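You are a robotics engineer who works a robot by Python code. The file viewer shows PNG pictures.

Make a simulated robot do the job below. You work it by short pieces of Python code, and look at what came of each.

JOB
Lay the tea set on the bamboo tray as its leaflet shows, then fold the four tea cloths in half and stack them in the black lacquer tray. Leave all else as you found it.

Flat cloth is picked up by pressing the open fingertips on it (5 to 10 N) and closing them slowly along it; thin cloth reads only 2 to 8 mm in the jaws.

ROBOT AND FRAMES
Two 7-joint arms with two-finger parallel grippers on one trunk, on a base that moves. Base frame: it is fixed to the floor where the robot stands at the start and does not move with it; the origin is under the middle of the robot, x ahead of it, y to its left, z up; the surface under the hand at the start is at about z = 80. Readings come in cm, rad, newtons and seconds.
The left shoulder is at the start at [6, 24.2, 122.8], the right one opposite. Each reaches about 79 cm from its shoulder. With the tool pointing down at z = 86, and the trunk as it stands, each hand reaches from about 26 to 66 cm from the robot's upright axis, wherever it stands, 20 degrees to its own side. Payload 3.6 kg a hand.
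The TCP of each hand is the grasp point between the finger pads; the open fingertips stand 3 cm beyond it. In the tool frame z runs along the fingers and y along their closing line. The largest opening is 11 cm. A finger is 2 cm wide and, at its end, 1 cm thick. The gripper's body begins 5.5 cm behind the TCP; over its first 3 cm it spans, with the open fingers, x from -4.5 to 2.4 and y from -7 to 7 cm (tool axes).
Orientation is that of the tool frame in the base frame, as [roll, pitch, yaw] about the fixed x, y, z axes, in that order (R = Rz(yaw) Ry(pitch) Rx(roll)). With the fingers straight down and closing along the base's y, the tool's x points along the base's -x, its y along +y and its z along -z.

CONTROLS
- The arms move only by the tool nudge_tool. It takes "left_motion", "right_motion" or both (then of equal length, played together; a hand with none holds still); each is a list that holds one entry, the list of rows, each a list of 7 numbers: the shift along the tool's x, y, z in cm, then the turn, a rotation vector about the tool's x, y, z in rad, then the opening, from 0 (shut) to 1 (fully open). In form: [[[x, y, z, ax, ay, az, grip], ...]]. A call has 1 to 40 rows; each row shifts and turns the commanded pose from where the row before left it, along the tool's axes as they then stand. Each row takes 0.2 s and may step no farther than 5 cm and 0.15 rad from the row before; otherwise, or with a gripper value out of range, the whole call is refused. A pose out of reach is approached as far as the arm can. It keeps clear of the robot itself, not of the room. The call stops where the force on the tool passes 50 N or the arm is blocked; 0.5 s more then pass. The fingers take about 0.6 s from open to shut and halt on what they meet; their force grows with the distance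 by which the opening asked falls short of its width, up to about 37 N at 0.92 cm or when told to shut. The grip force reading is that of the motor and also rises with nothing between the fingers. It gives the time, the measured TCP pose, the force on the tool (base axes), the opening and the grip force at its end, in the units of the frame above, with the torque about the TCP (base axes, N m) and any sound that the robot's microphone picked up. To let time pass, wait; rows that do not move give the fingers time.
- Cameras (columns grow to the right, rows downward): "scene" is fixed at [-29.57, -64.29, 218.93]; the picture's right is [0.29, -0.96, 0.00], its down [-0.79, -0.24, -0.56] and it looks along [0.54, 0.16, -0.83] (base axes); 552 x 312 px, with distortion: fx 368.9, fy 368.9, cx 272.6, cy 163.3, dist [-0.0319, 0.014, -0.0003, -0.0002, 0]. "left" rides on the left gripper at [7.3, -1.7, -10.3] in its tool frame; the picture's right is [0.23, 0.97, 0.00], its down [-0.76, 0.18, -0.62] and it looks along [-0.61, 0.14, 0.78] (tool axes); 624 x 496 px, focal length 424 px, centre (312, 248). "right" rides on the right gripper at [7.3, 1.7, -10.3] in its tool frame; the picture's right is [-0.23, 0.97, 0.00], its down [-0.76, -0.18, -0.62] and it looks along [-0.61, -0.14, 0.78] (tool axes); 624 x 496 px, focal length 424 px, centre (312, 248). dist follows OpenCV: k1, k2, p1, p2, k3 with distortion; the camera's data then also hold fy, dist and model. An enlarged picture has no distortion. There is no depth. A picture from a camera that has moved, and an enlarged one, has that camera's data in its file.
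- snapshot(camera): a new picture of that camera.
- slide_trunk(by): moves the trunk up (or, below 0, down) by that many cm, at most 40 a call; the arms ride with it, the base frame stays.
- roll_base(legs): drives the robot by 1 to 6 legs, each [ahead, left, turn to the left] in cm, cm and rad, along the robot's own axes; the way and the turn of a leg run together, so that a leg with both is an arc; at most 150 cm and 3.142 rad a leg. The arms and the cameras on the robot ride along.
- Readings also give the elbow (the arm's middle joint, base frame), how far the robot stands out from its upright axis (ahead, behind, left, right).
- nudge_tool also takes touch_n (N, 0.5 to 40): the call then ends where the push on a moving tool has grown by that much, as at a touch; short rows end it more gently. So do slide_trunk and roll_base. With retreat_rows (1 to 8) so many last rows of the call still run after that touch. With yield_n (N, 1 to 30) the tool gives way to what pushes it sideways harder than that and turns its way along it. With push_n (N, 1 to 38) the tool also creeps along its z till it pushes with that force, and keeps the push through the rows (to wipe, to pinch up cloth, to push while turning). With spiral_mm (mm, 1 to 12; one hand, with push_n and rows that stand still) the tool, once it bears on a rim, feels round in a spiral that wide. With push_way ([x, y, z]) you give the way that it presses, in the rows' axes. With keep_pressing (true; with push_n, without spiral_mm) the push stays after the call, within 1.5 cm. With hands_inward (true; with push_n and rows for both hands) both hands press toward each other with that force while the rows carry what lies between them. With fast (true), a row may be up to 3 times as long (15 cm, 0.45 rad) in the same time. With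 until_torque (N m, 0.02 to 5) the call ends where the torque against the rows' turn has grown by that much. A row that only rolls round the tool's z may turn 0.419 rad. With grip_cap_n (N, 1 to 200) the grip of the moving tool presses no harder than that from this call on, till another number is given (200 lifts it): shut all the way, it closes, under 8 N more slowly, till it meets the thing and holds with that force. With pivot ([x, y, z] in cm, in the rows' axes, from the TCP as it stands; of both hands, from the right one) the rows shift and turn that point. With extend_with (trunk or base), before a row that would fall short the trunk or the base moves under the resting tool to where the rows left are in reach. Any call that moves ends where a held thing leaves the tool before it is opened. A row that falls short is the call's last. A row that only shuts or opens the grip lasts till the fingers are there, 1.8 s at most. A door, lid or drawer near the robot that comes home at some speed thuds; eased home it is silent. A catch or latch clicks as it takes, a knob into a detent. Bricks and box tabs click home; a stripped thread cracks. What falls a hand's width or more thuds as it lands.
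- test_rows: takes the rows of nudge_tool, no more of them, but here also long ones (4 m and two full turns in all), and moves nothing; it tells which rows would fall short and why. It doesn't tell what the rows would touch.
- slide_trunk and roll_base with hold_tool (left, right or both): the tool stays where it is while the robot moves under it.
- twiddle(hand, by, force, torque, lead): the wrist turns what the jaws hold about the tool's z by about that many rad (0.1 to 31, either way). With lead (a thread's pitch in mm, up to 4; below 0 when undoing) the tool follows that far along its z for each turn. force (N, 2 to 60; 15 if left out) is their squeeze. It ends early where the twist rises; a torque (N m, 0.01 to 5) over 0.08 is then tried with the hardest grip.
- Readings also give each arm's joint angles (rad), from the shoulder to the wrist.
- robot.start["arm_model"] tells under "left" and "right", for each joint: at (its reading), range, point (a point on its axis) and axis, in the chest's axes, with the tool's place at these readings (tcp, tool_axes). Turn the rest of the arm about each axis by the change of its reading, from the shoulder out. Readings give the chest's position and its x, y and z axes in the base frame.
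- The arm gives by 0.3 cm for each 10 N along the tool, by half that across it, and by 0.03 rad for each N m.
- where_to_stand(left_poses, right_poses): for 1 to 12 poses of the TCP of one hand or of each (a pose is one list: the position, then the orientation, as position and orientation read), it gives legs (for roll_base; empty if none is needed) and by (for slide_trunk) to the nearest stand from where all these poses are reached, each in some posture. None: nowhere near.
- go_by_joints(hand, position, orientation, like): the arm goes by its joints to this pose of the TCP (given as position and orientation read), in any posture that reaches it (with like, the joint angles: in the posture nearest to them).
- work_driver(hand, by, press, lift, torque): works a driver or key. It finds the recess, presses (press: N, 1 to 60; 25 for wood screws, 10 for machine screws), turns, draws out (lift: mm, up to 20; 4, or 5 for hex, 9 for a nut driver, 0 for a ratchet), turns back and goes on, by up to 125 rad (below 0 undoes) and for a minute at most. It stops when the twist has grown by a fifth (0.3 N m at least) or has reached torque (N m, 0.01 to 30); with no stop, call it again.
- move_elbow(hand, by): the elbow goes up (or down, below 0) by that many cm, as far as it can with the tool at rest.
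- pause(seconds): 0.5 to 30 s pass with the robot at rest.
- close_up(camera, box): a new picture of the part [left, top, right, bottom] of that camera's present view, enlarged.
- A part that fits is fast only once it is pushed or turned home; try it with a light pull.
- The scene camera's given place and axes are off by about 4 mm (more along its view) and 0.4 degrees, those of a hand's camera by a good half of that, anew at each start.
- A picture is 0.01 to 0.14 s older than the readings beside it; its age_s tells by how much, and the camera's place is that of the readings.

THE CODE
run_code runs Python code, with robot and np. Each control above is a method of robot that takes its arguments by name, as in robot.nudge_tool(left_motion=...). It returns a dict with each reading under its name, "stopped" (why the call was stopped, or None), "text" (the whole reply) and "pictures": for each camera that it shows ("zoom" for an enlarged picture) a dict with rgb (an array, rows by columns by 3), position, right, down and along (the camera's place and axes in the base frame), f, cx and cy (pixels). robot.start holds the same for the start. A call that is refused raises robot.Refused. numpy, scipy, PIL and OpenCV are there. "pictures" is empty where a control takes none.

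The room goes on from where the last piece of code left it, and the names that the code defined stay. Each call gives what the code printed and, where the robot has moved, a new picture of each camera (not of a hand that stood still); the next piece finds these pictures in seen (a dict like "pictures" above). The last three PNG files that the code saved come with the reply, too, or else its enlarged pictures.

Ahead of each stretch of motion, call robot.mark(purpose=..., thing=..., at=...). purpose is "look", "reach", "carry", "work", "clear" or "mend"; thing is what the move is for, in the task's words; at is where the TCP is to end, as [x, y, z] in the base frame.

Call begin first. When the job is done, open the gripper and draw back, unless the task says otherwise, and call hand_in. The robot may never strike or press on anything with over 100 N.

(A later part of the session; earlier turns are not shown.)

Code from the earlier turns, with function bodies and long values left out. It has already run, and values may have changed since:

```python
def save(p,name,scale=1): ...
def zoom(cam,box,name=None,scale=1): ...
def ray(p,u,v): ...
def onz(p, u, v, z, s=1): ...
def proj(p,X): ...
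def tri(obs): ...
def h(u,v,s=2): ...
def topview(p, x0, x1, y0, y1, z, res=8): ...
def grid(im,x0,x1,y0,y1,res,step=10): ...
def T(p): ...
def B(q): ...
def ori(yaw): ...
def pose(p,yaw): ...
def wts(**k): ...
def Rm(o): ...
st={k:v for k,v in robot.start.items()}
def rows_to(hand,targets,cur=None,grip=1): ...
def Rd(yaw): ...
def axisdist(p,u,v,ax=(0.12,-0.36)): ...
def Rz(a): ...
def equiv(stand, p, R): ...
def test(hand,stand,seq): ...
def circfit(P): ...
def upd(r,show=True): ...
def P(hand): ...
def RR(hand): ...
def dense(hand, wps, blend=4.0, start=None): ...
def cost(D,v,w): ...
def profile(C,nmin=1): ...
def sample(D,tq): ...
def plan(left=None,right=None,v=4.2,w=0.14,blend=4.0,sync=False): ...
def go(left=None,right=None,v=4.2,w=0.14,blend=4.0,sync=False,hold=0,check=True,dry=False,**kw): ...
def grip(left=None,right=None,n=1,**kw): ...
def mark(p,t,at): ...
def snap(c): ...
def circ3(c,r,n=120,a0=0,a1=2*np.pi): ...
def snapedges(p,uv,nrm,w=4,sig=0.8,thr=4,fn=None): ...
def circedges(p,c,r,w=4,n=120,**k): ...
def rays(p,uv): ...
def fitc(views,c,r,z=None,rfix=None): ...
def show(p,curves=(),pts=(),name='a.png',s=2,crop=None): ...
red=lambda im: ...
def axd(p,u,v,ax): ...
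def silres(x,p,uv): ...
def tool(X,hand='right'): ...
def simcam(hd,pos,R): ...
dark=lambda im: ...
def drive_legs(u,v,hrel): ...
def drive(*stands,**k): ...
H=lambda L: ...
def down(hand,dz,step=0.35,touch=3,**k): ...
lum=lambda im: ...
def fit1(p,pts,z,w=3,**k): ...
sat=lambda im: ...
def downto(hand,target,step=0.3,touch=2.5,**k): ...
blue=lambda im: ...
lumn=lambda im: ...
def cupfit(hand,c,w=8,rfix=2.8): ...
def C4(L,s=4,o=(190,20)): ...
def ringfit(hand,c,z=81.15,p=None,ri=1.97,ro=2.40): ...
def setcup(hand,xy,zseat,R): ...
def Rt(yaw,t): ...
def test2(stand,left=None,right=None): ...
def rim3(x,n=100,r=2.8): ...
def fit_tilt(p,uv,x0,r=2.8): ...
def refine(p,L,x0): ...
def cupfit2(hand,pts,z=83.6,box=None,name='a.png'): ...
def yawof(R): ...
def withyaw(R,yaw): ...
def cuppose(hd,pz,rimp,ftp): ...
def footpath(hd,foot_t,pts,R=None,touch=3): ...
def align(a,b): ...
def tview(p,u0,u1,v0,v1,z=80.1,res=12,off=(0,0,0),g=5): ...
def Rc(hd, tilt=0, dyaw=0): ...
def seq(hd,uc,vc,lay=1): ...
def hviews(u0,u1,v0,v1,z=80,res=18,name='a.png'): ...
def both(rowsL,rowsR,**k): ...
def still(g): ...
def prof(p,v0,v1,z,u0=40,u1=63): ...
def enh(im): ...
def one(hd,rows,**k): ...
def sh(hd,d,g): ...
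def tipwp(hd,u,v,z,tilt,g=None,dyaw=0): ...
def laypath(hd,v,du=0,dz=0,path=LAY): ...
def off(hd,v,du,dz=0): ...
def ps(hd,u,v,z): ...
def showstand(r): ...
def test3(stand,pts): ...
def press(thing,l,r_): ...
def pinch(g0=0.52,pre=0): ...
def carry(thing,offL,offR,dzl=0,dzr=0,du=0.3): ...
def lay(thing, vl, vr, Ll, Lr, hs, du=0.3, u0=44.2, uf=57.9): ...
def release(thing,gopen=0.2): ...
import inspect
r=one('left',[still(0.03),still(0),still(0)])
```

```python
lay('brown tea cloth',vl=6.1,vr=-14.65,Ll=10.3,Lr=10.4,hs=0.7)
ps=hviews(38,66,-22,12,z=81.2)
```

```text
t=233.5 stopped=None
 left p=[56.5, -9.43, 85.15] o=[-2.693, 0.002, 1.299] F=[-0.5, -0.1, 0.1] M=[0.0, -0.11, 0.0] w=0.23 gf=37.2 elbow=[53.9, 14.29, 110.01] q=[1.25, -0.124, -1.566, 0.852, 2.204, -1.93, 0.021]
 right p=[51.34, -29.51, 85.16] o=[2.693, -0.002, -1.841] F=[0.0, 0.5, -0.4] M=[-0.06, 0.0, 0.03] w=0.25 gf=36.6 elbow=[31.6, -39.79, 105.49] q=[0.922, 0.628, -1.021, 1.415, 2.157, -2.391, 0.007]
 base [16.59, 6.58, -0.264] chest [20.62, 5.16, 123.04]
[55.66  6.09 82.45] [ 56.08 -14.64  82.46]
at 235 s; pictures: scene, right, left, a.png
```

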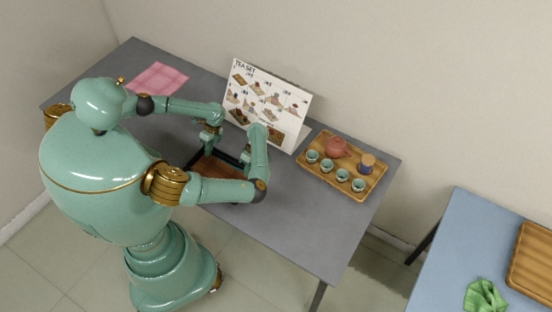

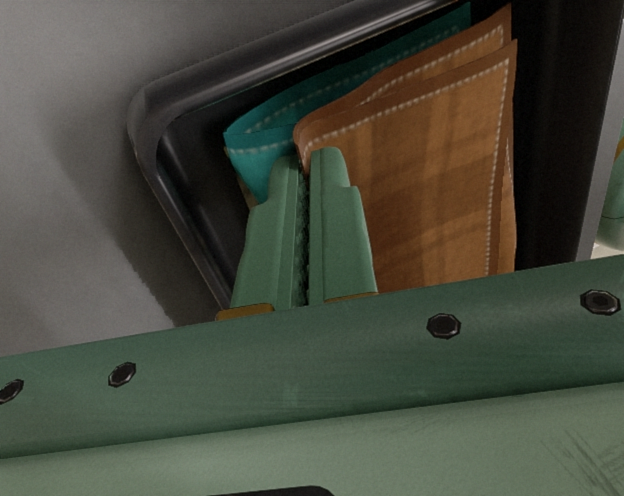

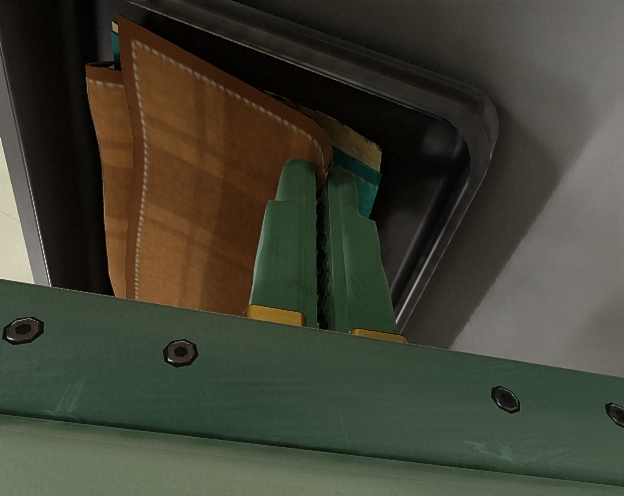

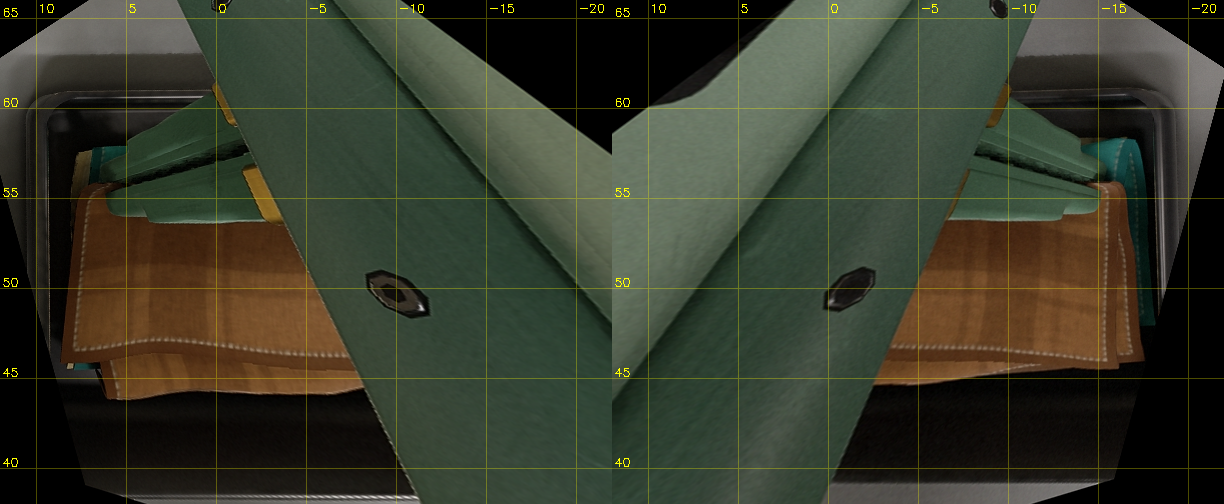

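```python
release('brown tea cloth')
ps=hviews(38,66,-22,12,z=81.3)
zoom('scene',[176,140,266,210])
```

```text
t=236.2 stopped=None
 left p=[56.55, -9.45, 85.12] o=[-2.693, 0.002, 1.3] F=[-0.3, -0.1, 0.0] M=[0.02, -0.06, 0.0] w=2.22 gf=0.0 elbow=[53.8, 14.2, 109.99] q=[1.25, -0.126, -1.566, 0.845, 2.204, -1.93, 0.017]
 right p=[51.36, -29.53, 85.12] o=[2.693, 0.0, -1.841] F=[0.2, 0.4, 0.5] M=[-0.01, 0.03, 0.01] w=2.22 gf=0.1 elbow=[31.59, -39.69, 105.51] q=[0.92, 0.628, -1.021, 1.412, 2.155, -2.391, 0.005]
 base [16.59, 6.58, -0.264] chest [20.62, 5.16, 123.04]
t=238.4 stopped=None
 left p=[56.42, -7.85, 96.03] o=[-3.14, -0.001, 1.297] F=[-0.5, -0.3, -0.3] M=[0.03, -0.07, 0.0] w=5.74 gf=0.0 elbow=[58.8, 20.91, 117.1] q=[1.501, 0.124, -1.607, 1.602, 1.972, -1.84, 0.487]
 right p=[50.03, -30.72, 96.02] o=[3.14, 0.003, -1.841] F=[0.4, 0.0, 0.3] M=[0.01, 0.05, 0.0] w=5.74 gf=0.0 elbow=[25.59, -45.4, 109.6] q=[0.901, 0.915, -0.859, 2.028, 2.0, -2.257, 0.15]
 base [16.59, 6.58, -0.264] chest [20.6, 5.17, 123.05]
at 238 s; pictures: scene, right, left, a.png
```

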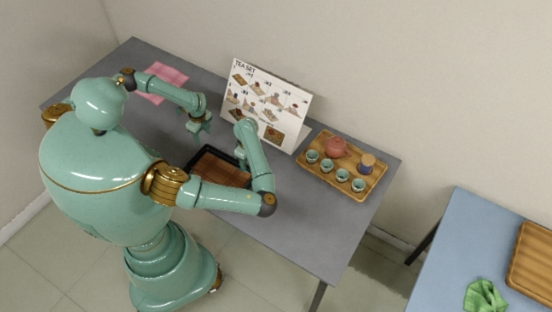

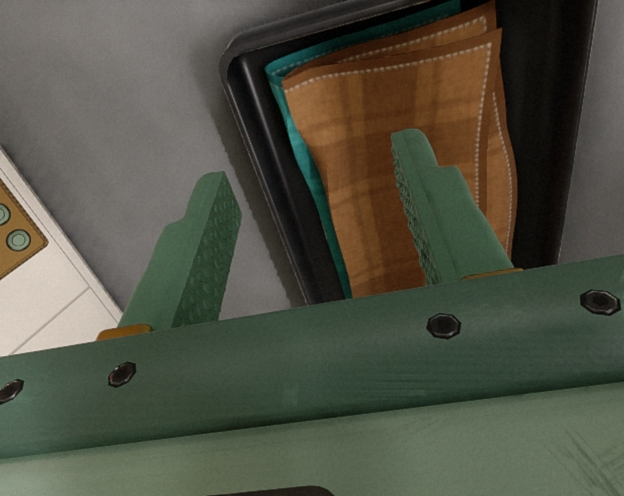

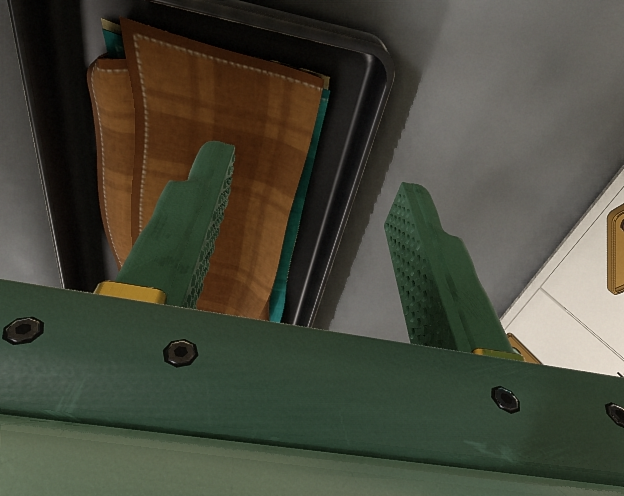

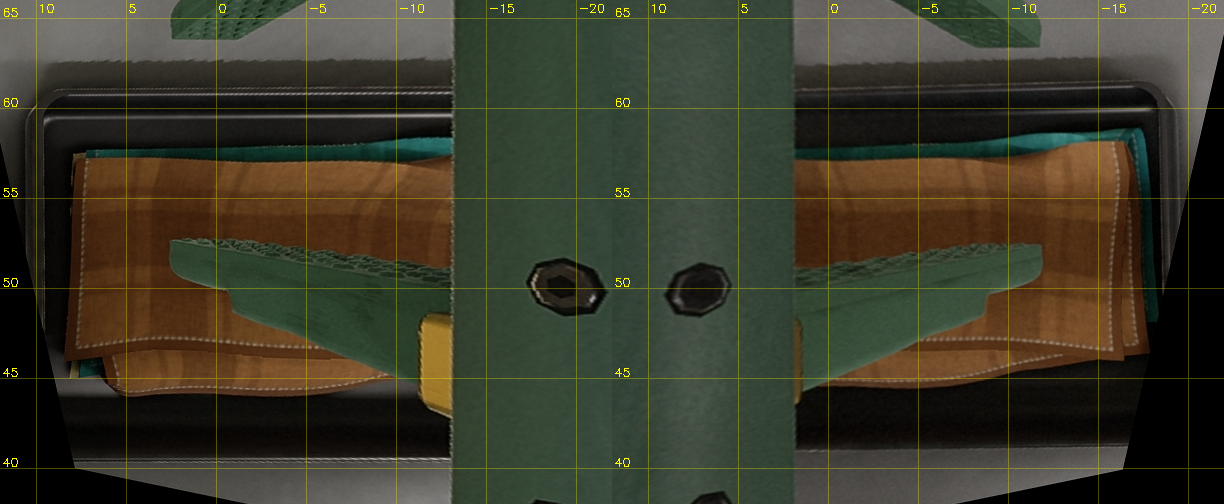

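```python
zoom('left',[60,0,200,130]); zoom('right',[420,0,560,130]); zoom('scene',[176,140,266,210])
```

```text
at 238 s; pictures: 461_zoom.png, 462_zoom.png, 463_zoom.png
```

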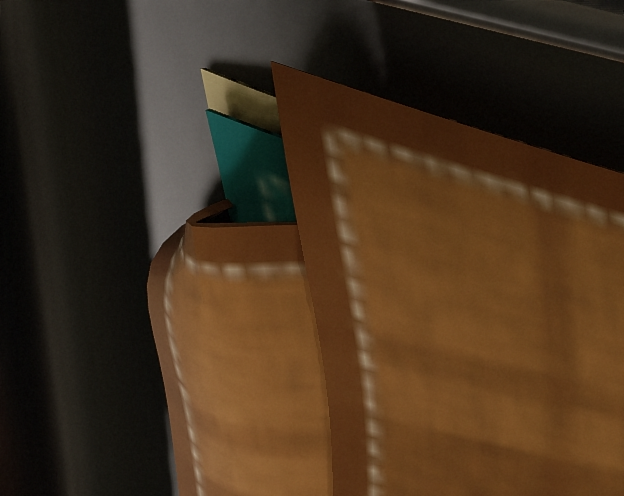

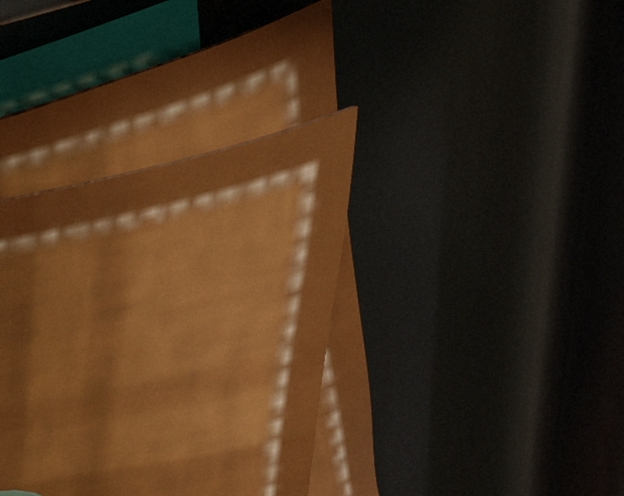

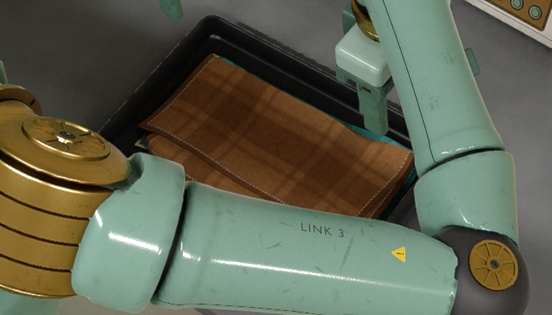

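```python
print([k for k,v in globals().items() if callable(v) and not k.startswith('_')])
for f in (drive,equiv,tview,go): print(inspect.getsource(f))
z=zoom('scene',[0,20,200,260])
```

```text
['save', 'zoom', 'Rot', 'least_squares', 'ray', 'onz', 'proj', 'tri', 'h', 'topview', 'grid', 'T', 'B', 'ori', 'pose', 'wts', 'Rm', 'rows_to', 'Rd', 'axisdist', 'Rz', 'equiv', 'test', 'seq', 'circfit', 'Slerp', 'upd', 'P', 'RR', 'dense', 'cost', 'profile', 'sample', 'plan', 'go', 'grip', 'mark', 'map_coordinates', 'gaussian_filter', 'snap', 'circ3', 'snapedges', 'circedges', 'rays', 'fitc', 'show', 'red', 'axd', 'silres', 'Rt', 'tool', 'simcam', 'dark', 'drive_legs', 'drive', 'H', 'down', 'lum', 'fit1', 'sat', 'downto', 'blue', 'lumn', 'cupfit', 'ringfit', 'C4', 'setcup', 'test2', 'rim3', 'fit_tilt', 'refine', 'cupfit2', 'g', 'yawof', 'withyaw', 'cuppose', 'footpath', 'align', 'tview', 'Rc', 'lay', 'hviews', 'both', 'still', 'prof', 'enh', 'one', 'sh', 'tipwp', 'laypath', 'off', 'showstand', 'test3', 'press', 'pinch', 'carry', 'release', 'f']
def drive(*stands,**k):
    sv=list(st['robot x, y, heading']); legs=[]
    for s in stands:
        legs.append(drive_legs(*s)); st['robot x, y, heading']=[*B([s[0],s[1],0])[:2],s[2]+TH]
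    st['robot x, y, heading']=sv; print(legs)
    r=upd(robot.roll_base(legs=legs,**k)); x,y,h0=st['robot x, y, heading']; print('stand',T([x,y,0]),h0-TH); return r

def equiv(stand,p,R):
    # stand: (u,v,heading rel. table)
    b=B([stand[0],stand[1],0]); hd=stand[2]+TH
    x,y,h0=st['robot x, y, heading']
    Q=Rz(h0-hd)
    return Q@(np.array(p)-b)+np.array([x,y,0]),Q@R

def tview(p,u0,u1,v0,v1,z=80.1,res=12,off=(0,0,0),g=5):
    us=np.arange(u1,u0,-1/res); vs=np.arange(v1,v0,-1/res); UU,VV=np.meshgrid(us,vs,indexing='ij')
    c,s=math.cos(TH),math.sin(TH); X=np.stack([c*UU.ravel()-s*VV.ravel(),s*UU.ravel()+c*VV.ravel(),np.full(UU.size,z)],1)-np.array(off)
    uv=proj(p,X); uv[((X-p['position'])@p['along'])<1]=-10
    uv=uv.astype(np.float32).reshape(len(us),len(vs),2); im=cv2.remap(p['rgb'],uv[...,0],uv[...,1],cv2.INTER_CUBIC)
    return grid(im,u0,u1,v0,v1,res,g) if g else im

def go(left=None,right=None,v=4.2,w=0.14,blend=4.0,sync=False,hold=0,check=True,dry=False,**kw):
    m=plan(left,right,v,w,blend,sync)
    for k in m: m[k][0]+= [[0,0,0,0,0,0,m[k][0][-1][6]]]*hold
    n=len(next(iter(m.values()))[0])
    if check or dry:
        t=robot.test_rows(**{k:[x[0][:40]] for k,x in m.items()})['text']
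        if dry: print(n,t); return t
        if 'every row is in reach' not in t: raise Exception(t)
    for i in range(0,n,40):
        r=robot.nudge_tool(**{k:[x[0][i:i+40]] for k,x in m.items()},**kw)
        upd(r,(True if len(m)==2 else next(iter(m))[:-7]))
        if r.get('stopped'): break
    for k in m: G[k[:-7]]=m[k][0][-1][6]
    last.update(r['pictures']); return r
at 238 s; pictures: 464_zoom.png
```

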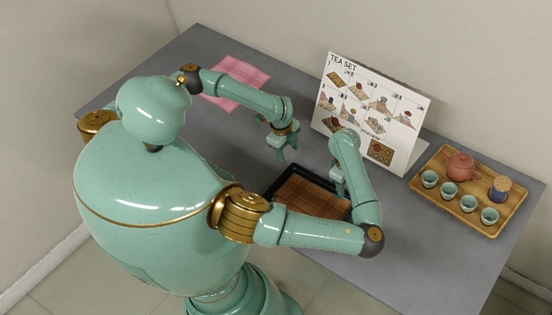

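```python
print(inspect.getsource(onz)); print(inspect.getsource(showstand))
s=snap('scene')
for nm,px,z in [('backleft',(133,37),80),('frontleft',(40,107),80),('frontright',(336,286),80),('backright',(401,160),80),('leaf TL',(234,58),106),('leaf TR',(312,96),106),('leaf BL',(220,117),80),('leaf BR',(291,155),80),('wallfloor1',(0,246),0),('wallfloor2',(45,201),0)]:
    print(nm,T(onz(s,*px,z)) if onz.__code__.co_argcount==4 else T(onz(s,px,z)))
import glob; print(sorted(glob.glob('*.png'))[-20:])
```

```text
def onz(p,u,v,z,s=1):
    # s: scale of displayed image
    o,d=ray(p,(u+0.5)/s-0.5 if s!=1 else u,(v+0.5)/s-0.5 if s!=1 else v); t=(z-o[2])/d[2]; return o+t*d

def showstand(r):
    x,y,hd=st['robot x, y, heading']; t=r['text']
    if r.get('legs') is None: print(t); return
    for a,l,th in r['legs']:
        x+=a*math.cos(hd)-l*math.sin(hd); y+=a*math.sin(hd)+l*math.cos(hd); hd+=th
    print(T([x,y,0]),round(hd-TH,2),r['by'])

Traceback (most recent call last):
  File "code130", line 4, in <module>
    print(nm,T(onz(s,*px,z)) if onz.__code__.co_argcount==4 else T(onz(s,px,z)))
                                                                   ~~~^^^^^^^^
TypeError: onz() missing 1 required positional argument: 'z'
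at 238 s; pictures: none, as the robot has not moved
```

```python
for nm,px,z in [('backleft',(133,37),80),('frontleft',(40,107),80),('frontright',(336,286),80),('backright',(401,160),80),('leaf TL',(234,58),106),('leaf TR',(312,96),106),('leaf BL',(220,117),80),('leaf BR',(291,155),80),('wallfloor1',(0,246),0),('wallfloor2',(45,201),0),('rightleg foot',(312,311),8),('rightleg top',(322,283),60)]:
    print(nm,T(onz(s,*px,z)))
import glob; print(sorted(glob.glob('*.png'))[-20:])
print(robot.start.keys())
from PIL import Image
Image.fromarray(robot.start['pictures']['scene']['rgb']).resize((1656,936),Image.LANCZOS).save('s0.png')
```

```text
backleft [101.36 101.01  80.  ]
frontleft [ 34.18 100.95  80.  ]
frontright [ 34.75 -68.68  80.  ]
backright [102.1  -67.92  80.  ]
leaf TL [ 93.98  18.11 106.  ]
leaf TR [ 91.97 -24.08 106.  ]
leaf BL [78.37 18.18 80.  ]
leaf BR [ 77.33 -23.69  80.  ]
wallfloor1 [-30.66 121.52   0.  ]
wallfloor2 [  5.98 123.95   0.  ]
rightleg foot [ 39.44 -63.17   8.  ]
rightleg top [ 39.3  -62.84  60.  ]
['a.png', 'b.png', 'c.png', 'left.png', 'right.png']
dict_keys(['stopped', 'text', 'clock', 'left_position', 'left_orientation', 'left_force', 'left_moment', 'left_gripper_width', 'left_grasp_force', 'left_joint angles', 'left_elbow', 'right_position', 'right_orientation', 'right_force', 'right_moment', 'right_gripper_width', 'right_grasp_force', 'right_joint angles', 'right_elbow', 'trunk travel left (down, up)', 'robot x, y, heading', 'stands out', 'chest position', 'chest axes', 'pictures', 'arm_model'])
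at 238 s; pictures: s0.png
```

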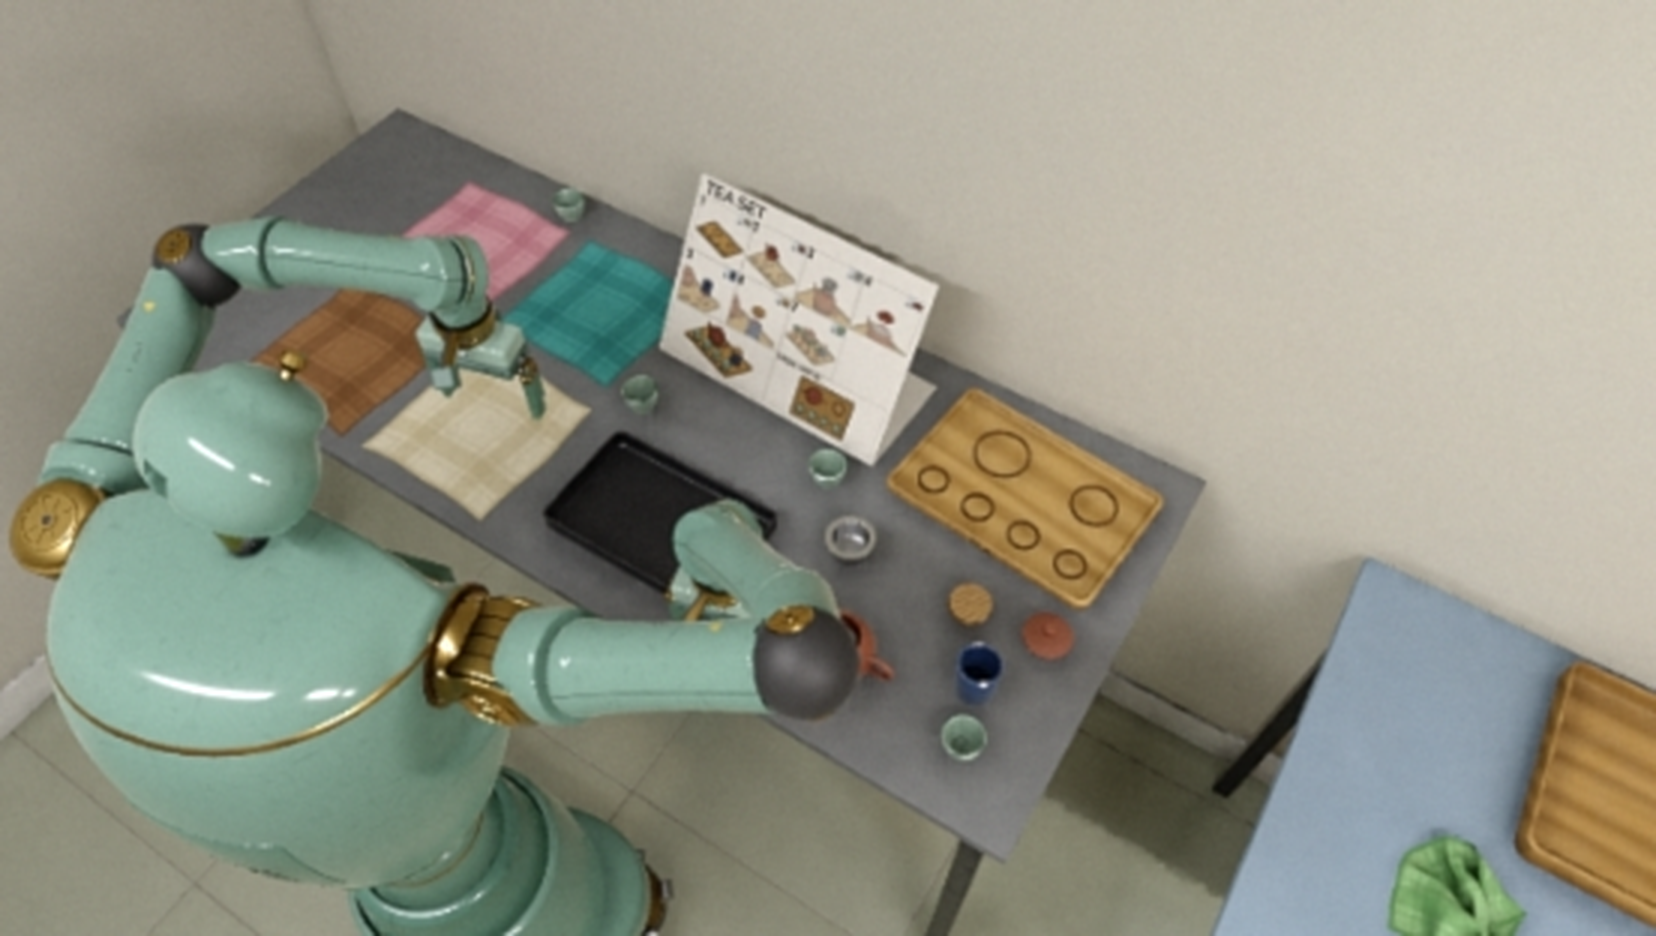

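```python
for px in [(170,243),(165,255),(100,283),(88,278)]: print(px,T(onz(s,*px,3))-[13.73,46.85,0])
for px in [(222,283),(215,295)]: print(px,T(onz(s,*px,3))-[14.22,10.81,0])
print(st['stands out'])
for stand in [(20.7,60,0),(20.7,58,0),(20.7,56,0)]:
    l=equiv(stand,B([80.4,70.4,83.0]),Rc('left')); r_=equiv(stand,B([80.4,49.5,83.0]),Rc('right'))
    print(stand); go(left=[(l[0]+[0,0,12],l[1],0.52),(l[0],)],right=[(r_[0]+[0,0,12],r_[1],0.52),(r_[0],)],dry=True)
```

```text
(170, 243) [ 14.89 -16.07   3.  ]
(165, 255) [  7.37 -18.64   3.  ]
(100, 283) [-26.15   2.04   3.  ]
(88, 278) [-27.95  10.24   3.  ]
(222, 283) [ 11.98 -22.     3.  ]
(215, 295) [  4.32 -22.73   3.  ]
[48.0, 33.0, 31.0, 55.0]
(20.7, 60, 0)
10 every row is in reach
(20.7, 58, 0)
11 every row is in reach
(20.7, 56, 0)
11 every row is in reach
at 238 s; pictures: scene
```

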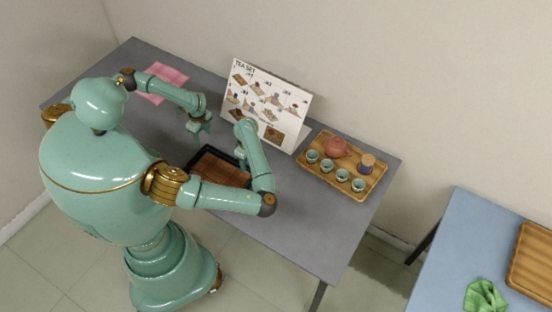

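```python
SP=(20.7,57,0)
l=equiv(SP,B([80.2,70.6,94.5]),Rc('left')); r_=equiv(SP,B([80.2,49.3,94.5]),Rc('right'))
print(T(l[0]),T(r_[0]))
mark('reach','pink tea cloth',B([80.3,70.4,83.2]))
r=go(left=[(l[0],l[1],0.52)],right=[(r_[0],r_[1],0.52)],v=3.4,sync=True)
assert not r['stopped']
drive(SP)
print(T(P('left')),T(P('right')))
ps=hviews(63,98,44,78,z=80.15)
```

```text
[73.6  24.87 94.5 ] [73.77  3.57 94.5 ]
t=241.6 stopped=None
 left p=[77.58, 4.09, 94.56] o=[3.14, 0.002, 1.304] F=[0.1, 0.0, -0.2] M=[-0.01, 0.0, 0.0] w=5.74 gf=0.0 elbow=[59.3, 26.61, 115.9] q=[1.44, 0.304, -1.426, 1.038, 1.913, -1.827, -0.274]
 right p=[72.04, -16.47, 94.46] o=[-3.138, -0.004, -1.84] F=[0.3, 0.1, -0.2] M=[0.0, 0.03, 0.0] w=5.74 gf=0.0 elbow=[44.5, -25.29, 111.19] q=[1.244, 0.045, -0.934, 0.901, 1.574, -2.128, -0.18]
 base [16.59, 6.58, -0.264] chest [20.64, 5.18, 123.05]
[[6.672480376203862, 46.178669578695896, -0.008000000000000007]]
t=244.7 stopped=None
 left p=[96.16, 45.83, 94.64] o=[3.14, 0.002, 1.293] F=[-0.1, 0.1, -0.3] M=[-0.02, -0.02, 0.0] w=5.74 gf=0.0 elbow=[78.1, 68.5, 116.0] q=[1.442, 0.305, -1.426, 1.04, 1.913, -1.829, -0.274]
 right p=[90.5, 25.28, 94.49] o=[-3.138, -0.004, -1.848] F=[0.5, -0.2, 0.0] M=[0.03, 0.06, 0.01] w=5.74 gf=0.1 elbow=[62.8, 16.69, 111.28] q=[1.246, 0.044, -0.934, 0.895, 1.573, -2.128, -0.182]
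 base [35.35, 48.48, -0.278] chest [39.27, 47.45, 123.04]
stand [21.03 56.19  0.  ] -0.006000000000000005
[80.31 69.98 94.64] [80.38 48.66 94.49]
at 245 s; pictures: scene, right, left, a.png
```

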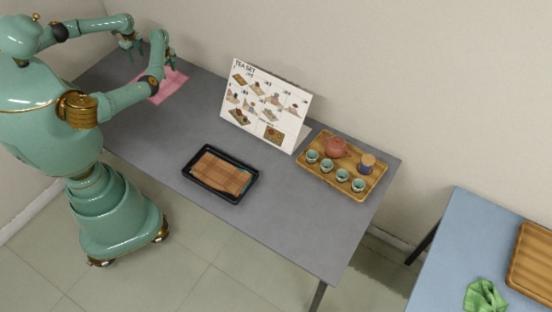

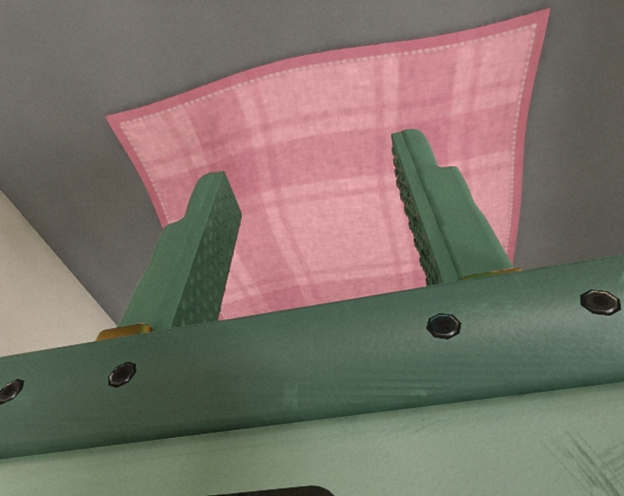

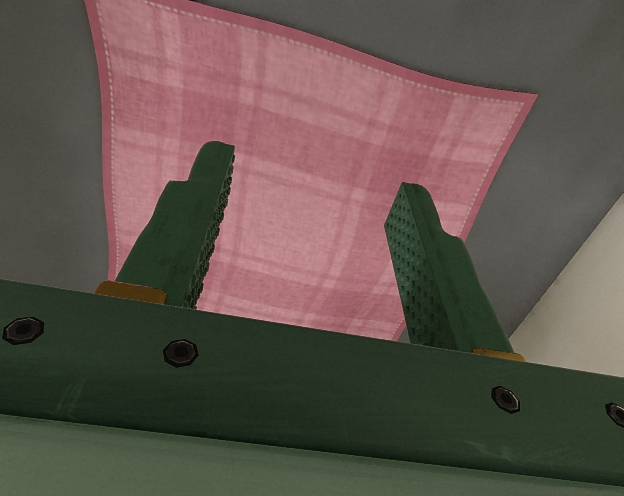

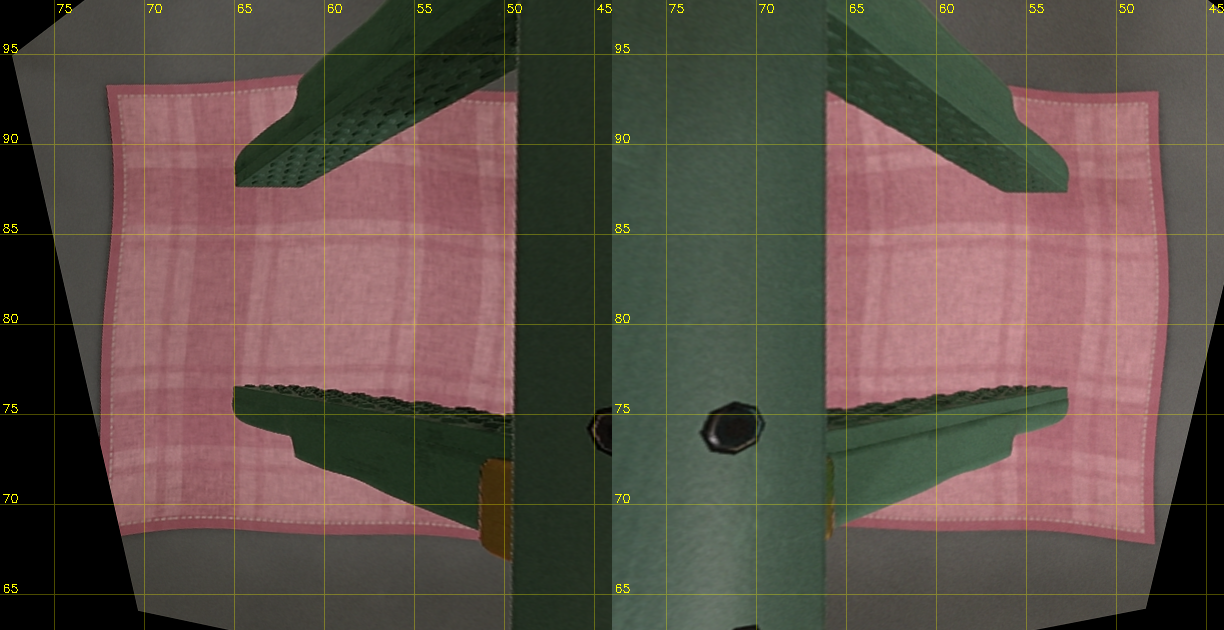

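```python
press('pink tea cloth',(80.55,70.4),(80.1,49.45))
ps=hviews(63,98,44,78,z=80.15)
```

```text
t=246.1 stopped=None
 left p=[96.5, 46.14, 83.83] o=[3.141, 0.003, 1.302] F=[-0.1, -0.3, -0.2] M=[0.03, -0.02, 0.0] w=5.74 gf=0.0 elbow=[76.09, 65.3, 110.8] q=[1.269, 0.187, -1.415, 0.756, 1.705, -1.58, -0.522]
 right p=[90.47, 26.05, 83.97] o=[3.141, -0.002, -1.845] F=[0.0, -0.1, 0.5] M=[0.04, 0.01, -0.01] w=5.74 gf=0.1 elbow=[62.61, 20.81, 109.19] q=[1.171, -0.077, -0.988, 0.557, 1.319, -1.714, -0.51]
 base [35.35, 48.48, -0.278] chest [39.26, 47.41, 123.05]
t=247.2 stopped=None
 left p=[96.42, 46.2, 83.25] o=[3.138, 0.002, 1.302] F=[-0.7, 1.7, 10.1] M=[0.08, -0.08, 0.0] w=5.74 gf=0.4 elbow=[75.89, 64.79, 110.5] q=[1.258, 0.173, -1.414, 0.723, 1.691, -1.56, -0.546]
 right p=[90.41, 26.1, 83.39] o=[-3.134, -0.002, -1.846] F=[-0.8, -0.4, 9.9] M=[-0.07, -0.01, -0.02] w=5.74 gf=0.0 elbow=[62.71, 21.4, 109.3] q=[1.175, -0.096, -0.993, 0.506, 1.3, -1.67, -0.545]
 base [35.35, 48.49, -0.278] chest [39.06, 47.45, 123.08]
[80.46 70.41 83.25] [80.07 49.43 83.39]
at 247 s; pictures: scene, right, left, a.png
```

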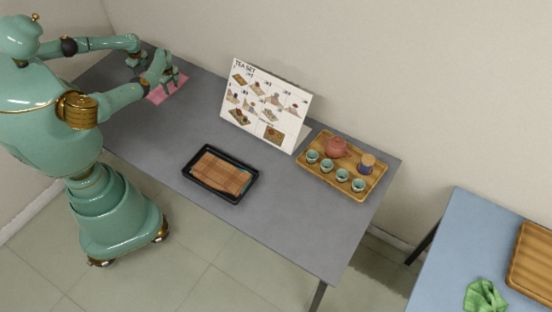

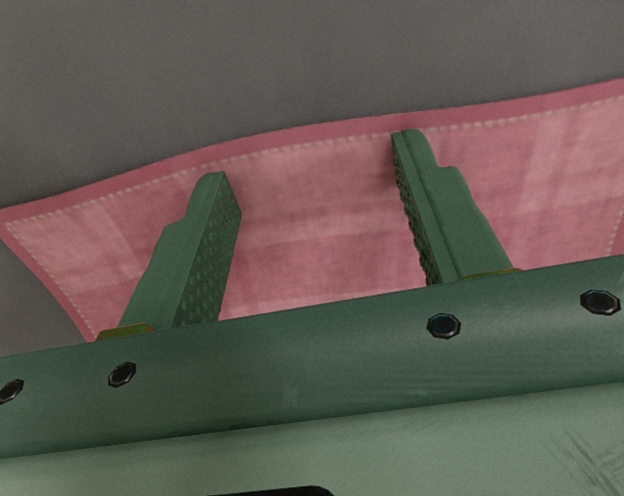

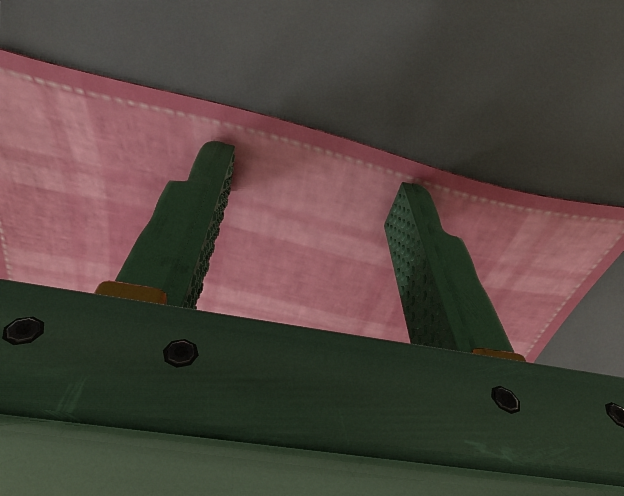

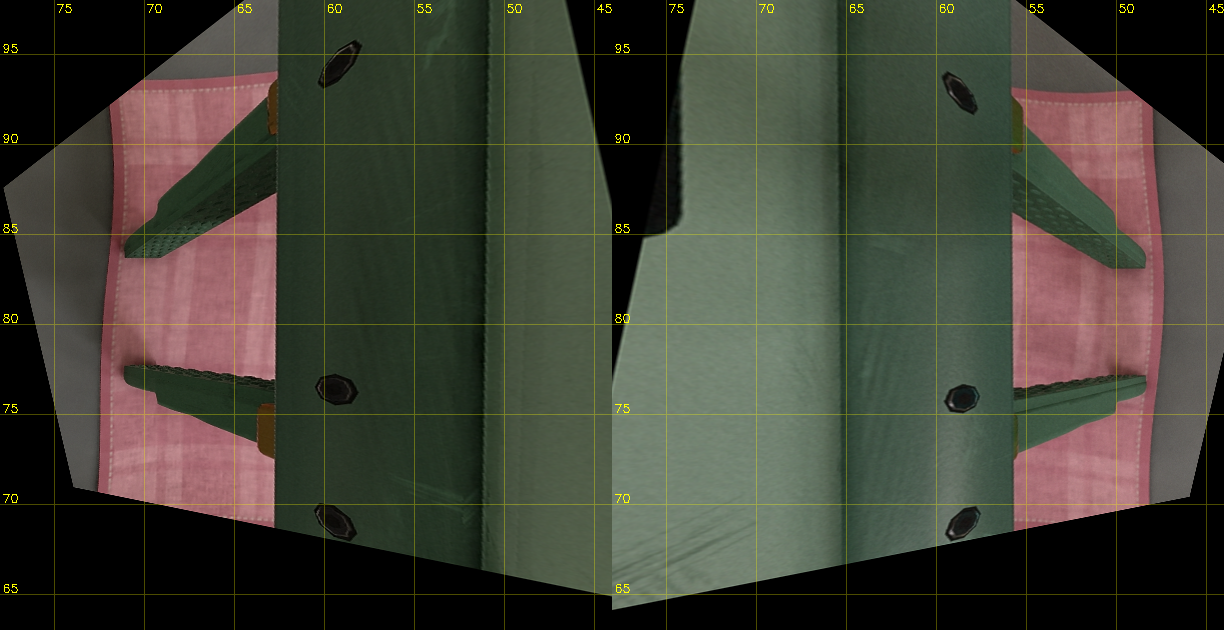

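```python
pinch(0.52)
ps=hviews(63,98,44,78,z=80.3)
```

```text
t=255.6 stopped=None
 left p=[96.32, 46.11, 83.27] o=[3.14, 0.0, 1.298] F=[-3.0, 1.0, 8.2] M=[0.12, 0.08, 0.02] w=0.65 gf=4.7 elbow=[75.89, 64.8, 110.4] q=[1.257, 0.171, -1.408, 0.728, 1.688, -1.569, -0.541]
 right p=[90.48, 26.08, 83.42] o=[-3.133, 0.002, -1.843] F=[2.8, 0.4, 9.2] M=[-0.07, 0.0, 0.02] w=0.25 gf=37.5 elbow=[62.7, 21.29, 109.21] q=[1.173, -0.094, -0.986, 0.513, 1.295, -1.67, -0.546]
 base [35.35, 48.48, -0.278] chest [39.09, 47.44, 123.06]
[80.39 70.29 83.27] [80.15 49.43 83.42]
at 256 s; pictures: scene, right, left, a.png
```

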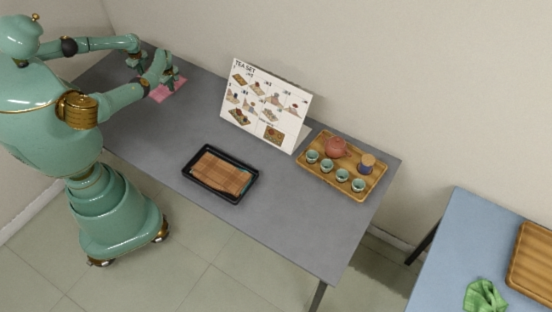

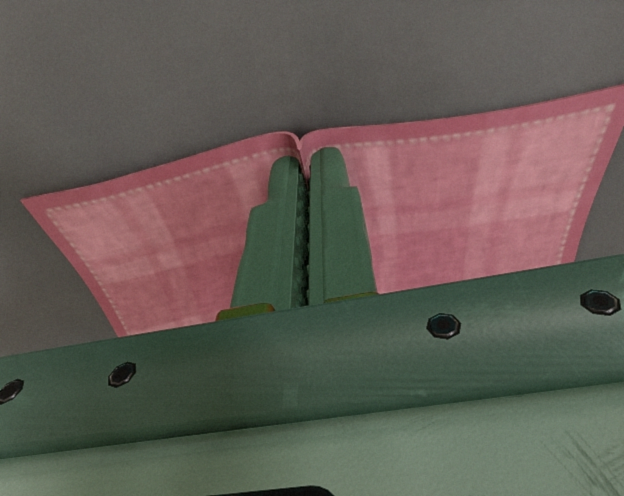

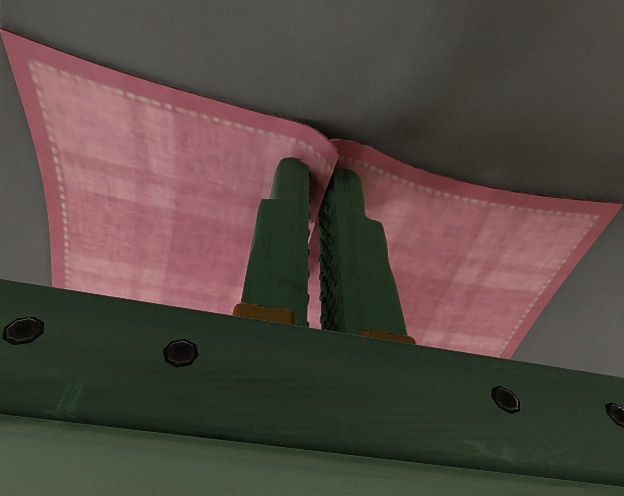

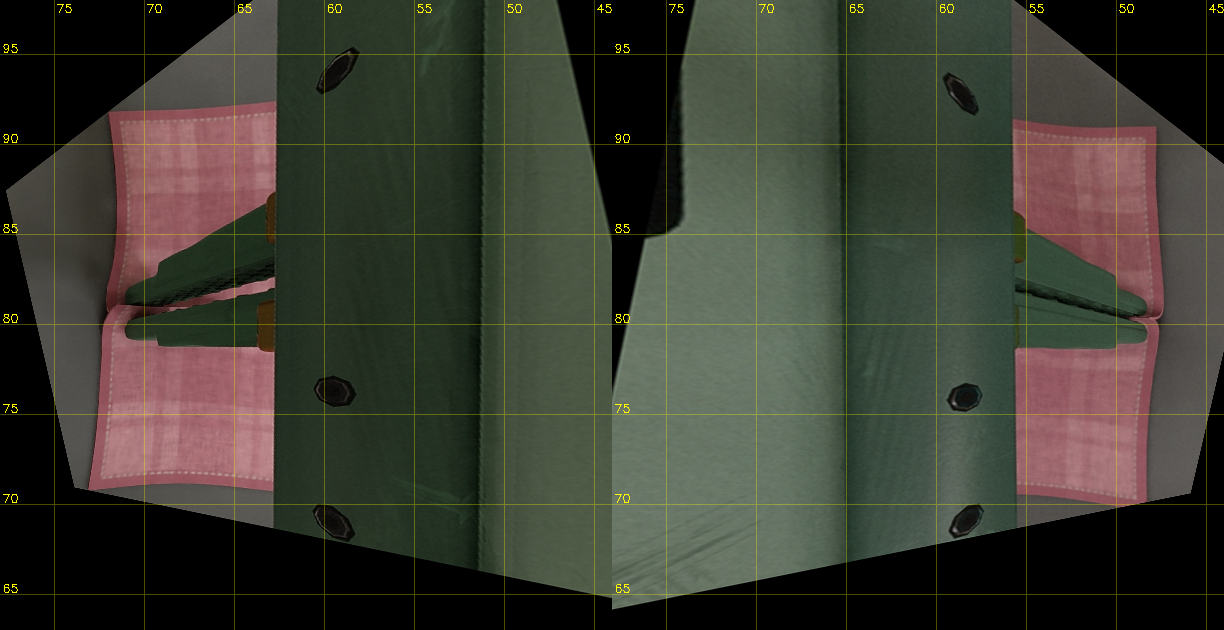

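```python
r=one('left',[still(0.03),still(0),still(0)])
assert 0.15<st['left_gripper_width']<0.4 and st['left_grasp_force']>30
print(T(P('left')),T(P('right')))
carry('pink tea cloth',10.3,10.55,dzl=0.3,dzr=0.3)
print(st['left_gripper_width'],st['right_gripper_width'])
zoom('left',[240,20,400,190]); zoom('right',[230,10,390,190]); zoom('scene',[150,110,270,210])
```

```text
t=258.2 stopped=None
 left p=[96.28, 46.1, 83.29] o=[3.141, 0.002, 1.297] F=[-0.6, -0.5, 2.6] M=[0.01, -0.02, 0.0] w=0.23 gf=37.0 elbow=[75.89, 64.99, 110.41] q=[1.257, 0.178, -1.407, 0.74, 1.688, -1.573, -0.534]
 base [35.35, 48.48, -0.278] chest [39.15, 47.44, 123.04]
[80.36 70.27 83.29] [80.16 49.42 83.42]
t=262.5 stopped=None
 left p=[64.62, 36.01, 99.61] o=[3.14, -0.002, 1.298] F=[-0.3, -0.2, 0.0] M=[0.01, -0.05, 0.0] w=0.23 gf=36.6 elbow=[77.69, 61.78, 120.52] q=[1.613, 0.094, -1.653, 1.96, 2.053, -1.836, 0.881]
 right p=[58.9, 15.89, 99.84] o=[3.138, 0.0, -1.851] F=[0.5, -0.2, 0.0] M=[0.03, 0.08, 0.0] w=0.25 gf=36.8 elbow=[40.4, -5.39, 112.7] q=[0.923, 1.079, -0.895, 2.452, 2.171, -2.281, 0.492]
 base [35.35, 48.49, -0.278] chest [39.22, 47.39, 123.06]
[[-6.8844930448438495, -46.22529645527157, 0.006000000000000005]]
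t=266.5 stopped=None
 left p=[45.52, -6.42, 99.6] o=[-3.141, 0.0, 1.298] F=[-0.3, -0.1, -0.2] M=[0.0, -0.05, 0.0] w=0.23 gf=36.7 elbow=[58.61, 19.29, 120.51] q=[1.614, 0.094, -1.651, 1.96, 2.054, -1.836, 0.881]
 right p=[39.78, -26.56, 99.82] o=[3.138, -0.002, -1.851] F=[0.6, 0.4, -0.4] M=[-0.04, 0.07, -0.01] w=0.25 gf=36.9 elbow=[21.21, -47.91, 112.69] q=[0.923, 1.079, -0.897, 2.452, 2.169, -2.281, 0.494]
 base [16.26, 5.42, -0.274] chest [20.13, 4.98, 123.07]
stand [14.21  9.59  0.  ] -0.0020000000000000018
[45.57  6.05 99.6 ] [ 45.45 -14.9   99.82]
0.23 0.25
at 267 s; pictures: scene, right, left, 490_zoom.png, 491_zoom.png, 492_zoom.png
```

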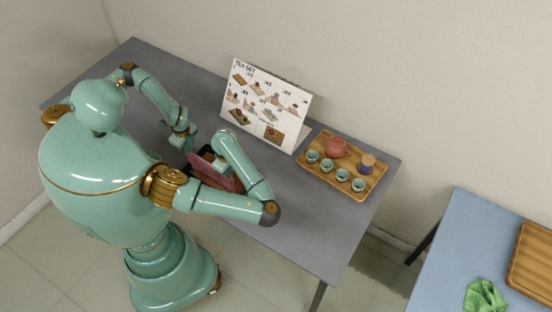

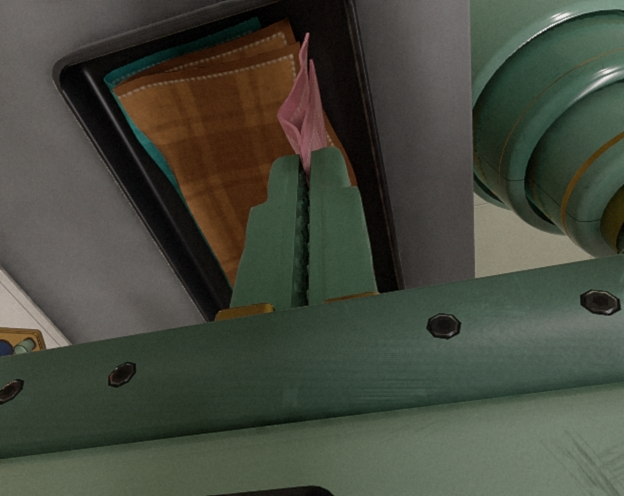

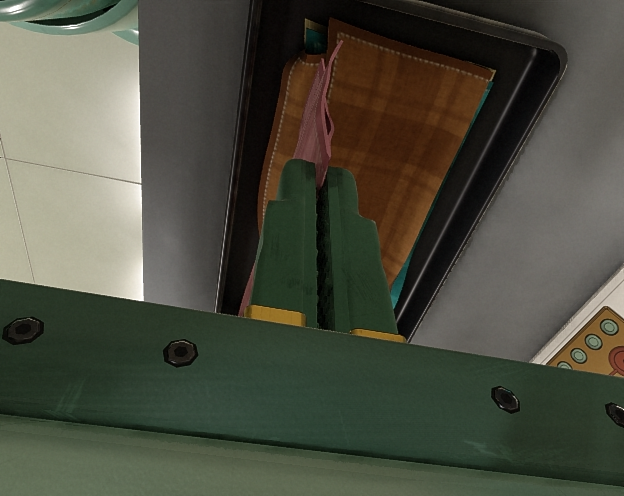

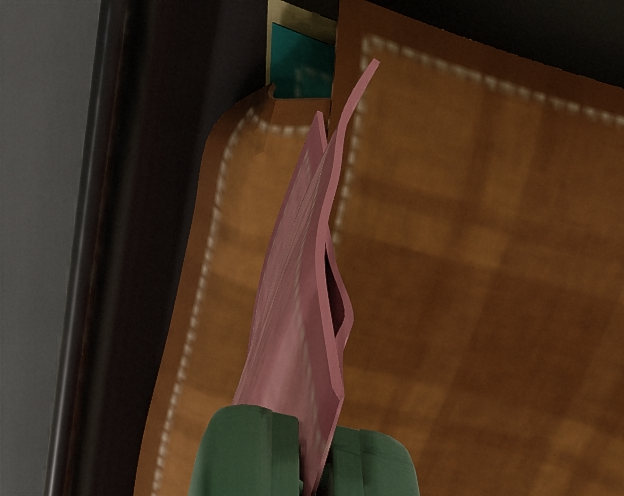

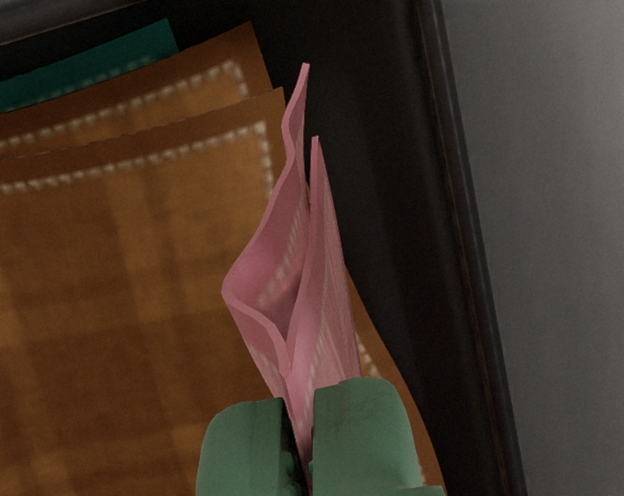

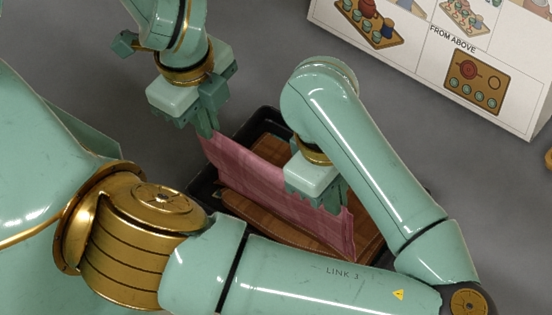

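```python
def lay2(thing,spec,hs,u0=44.4):
    w={}
    for hd,(v,L,ue,d) in spec.items():
        zb=80.5+hs; span=ue-u0
        pts=[(u0,zb+L+1.0,0),(u0+0.7,zb+L-0.1,0),(u0+0.29*span,zb+0.875*L,0.12),(u0+0.57*span,zb+0.625*L,0.28),(u0+0.80*span,zb+0.32*L,0.4),(u0+0.93*span,zb+1.6,0.45),(ue,zb+1.25,0.45)]
        w[hd]=[tipwp(hd,u+d,v,z,t) for u,z,t in pts]
    mark('work',thing,w['left'][-1][0])
    go(left=w['left'],right=w['right'],v=1.5,w=0.08,blend=1.2,sync=True,hold=1)
    print(T(P('left')+RR('left')@[0,0,3]),T(P('right')+RR('right')@[0,0,3]))
lay2('pink tea cloth',{'left':(6.05,11.1,55.9,0),'right':(-14.85,10.8,55.8,0.3)},hs=1.05)
ps=hviews(38,66,-22,12,z=81.6)
```

```text
t=270.3 stopped=None
 left p=[56.66, -9.62, 85.52] o=[-2.699, -0.003, 1.297] F=[-0.3, -0.4, 0.1] M=[0.04, -0.09, 0.0] w=0.25 gf=37.3 elbow=[53.81, 13.89, 110.5] q=[1.267, -0.112, -1.578, 0.848, 2.224, -1.93, 0.016]
 right p=[51.33, -29.75, 85.49] o=[2.697, 0.003, -1.841] F=[0.5, 0.5, -0.4] M=[-0.05, 0.04, 0.03] w=0.25 gf=37.4 elbow=[31.39, -39.59, 105.49] q=[0.934, 0.602, -1.011, 1.389, 2.162, -2.417, 0.009]
 base [16.26, 5.42, -0.274] chest [20.09, 4.91, 123.01]
[55.88  5.97 82.81] [ 56.15 -14.86  82.78]
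at 270 s; pictures: scene, right, left, a.png
```

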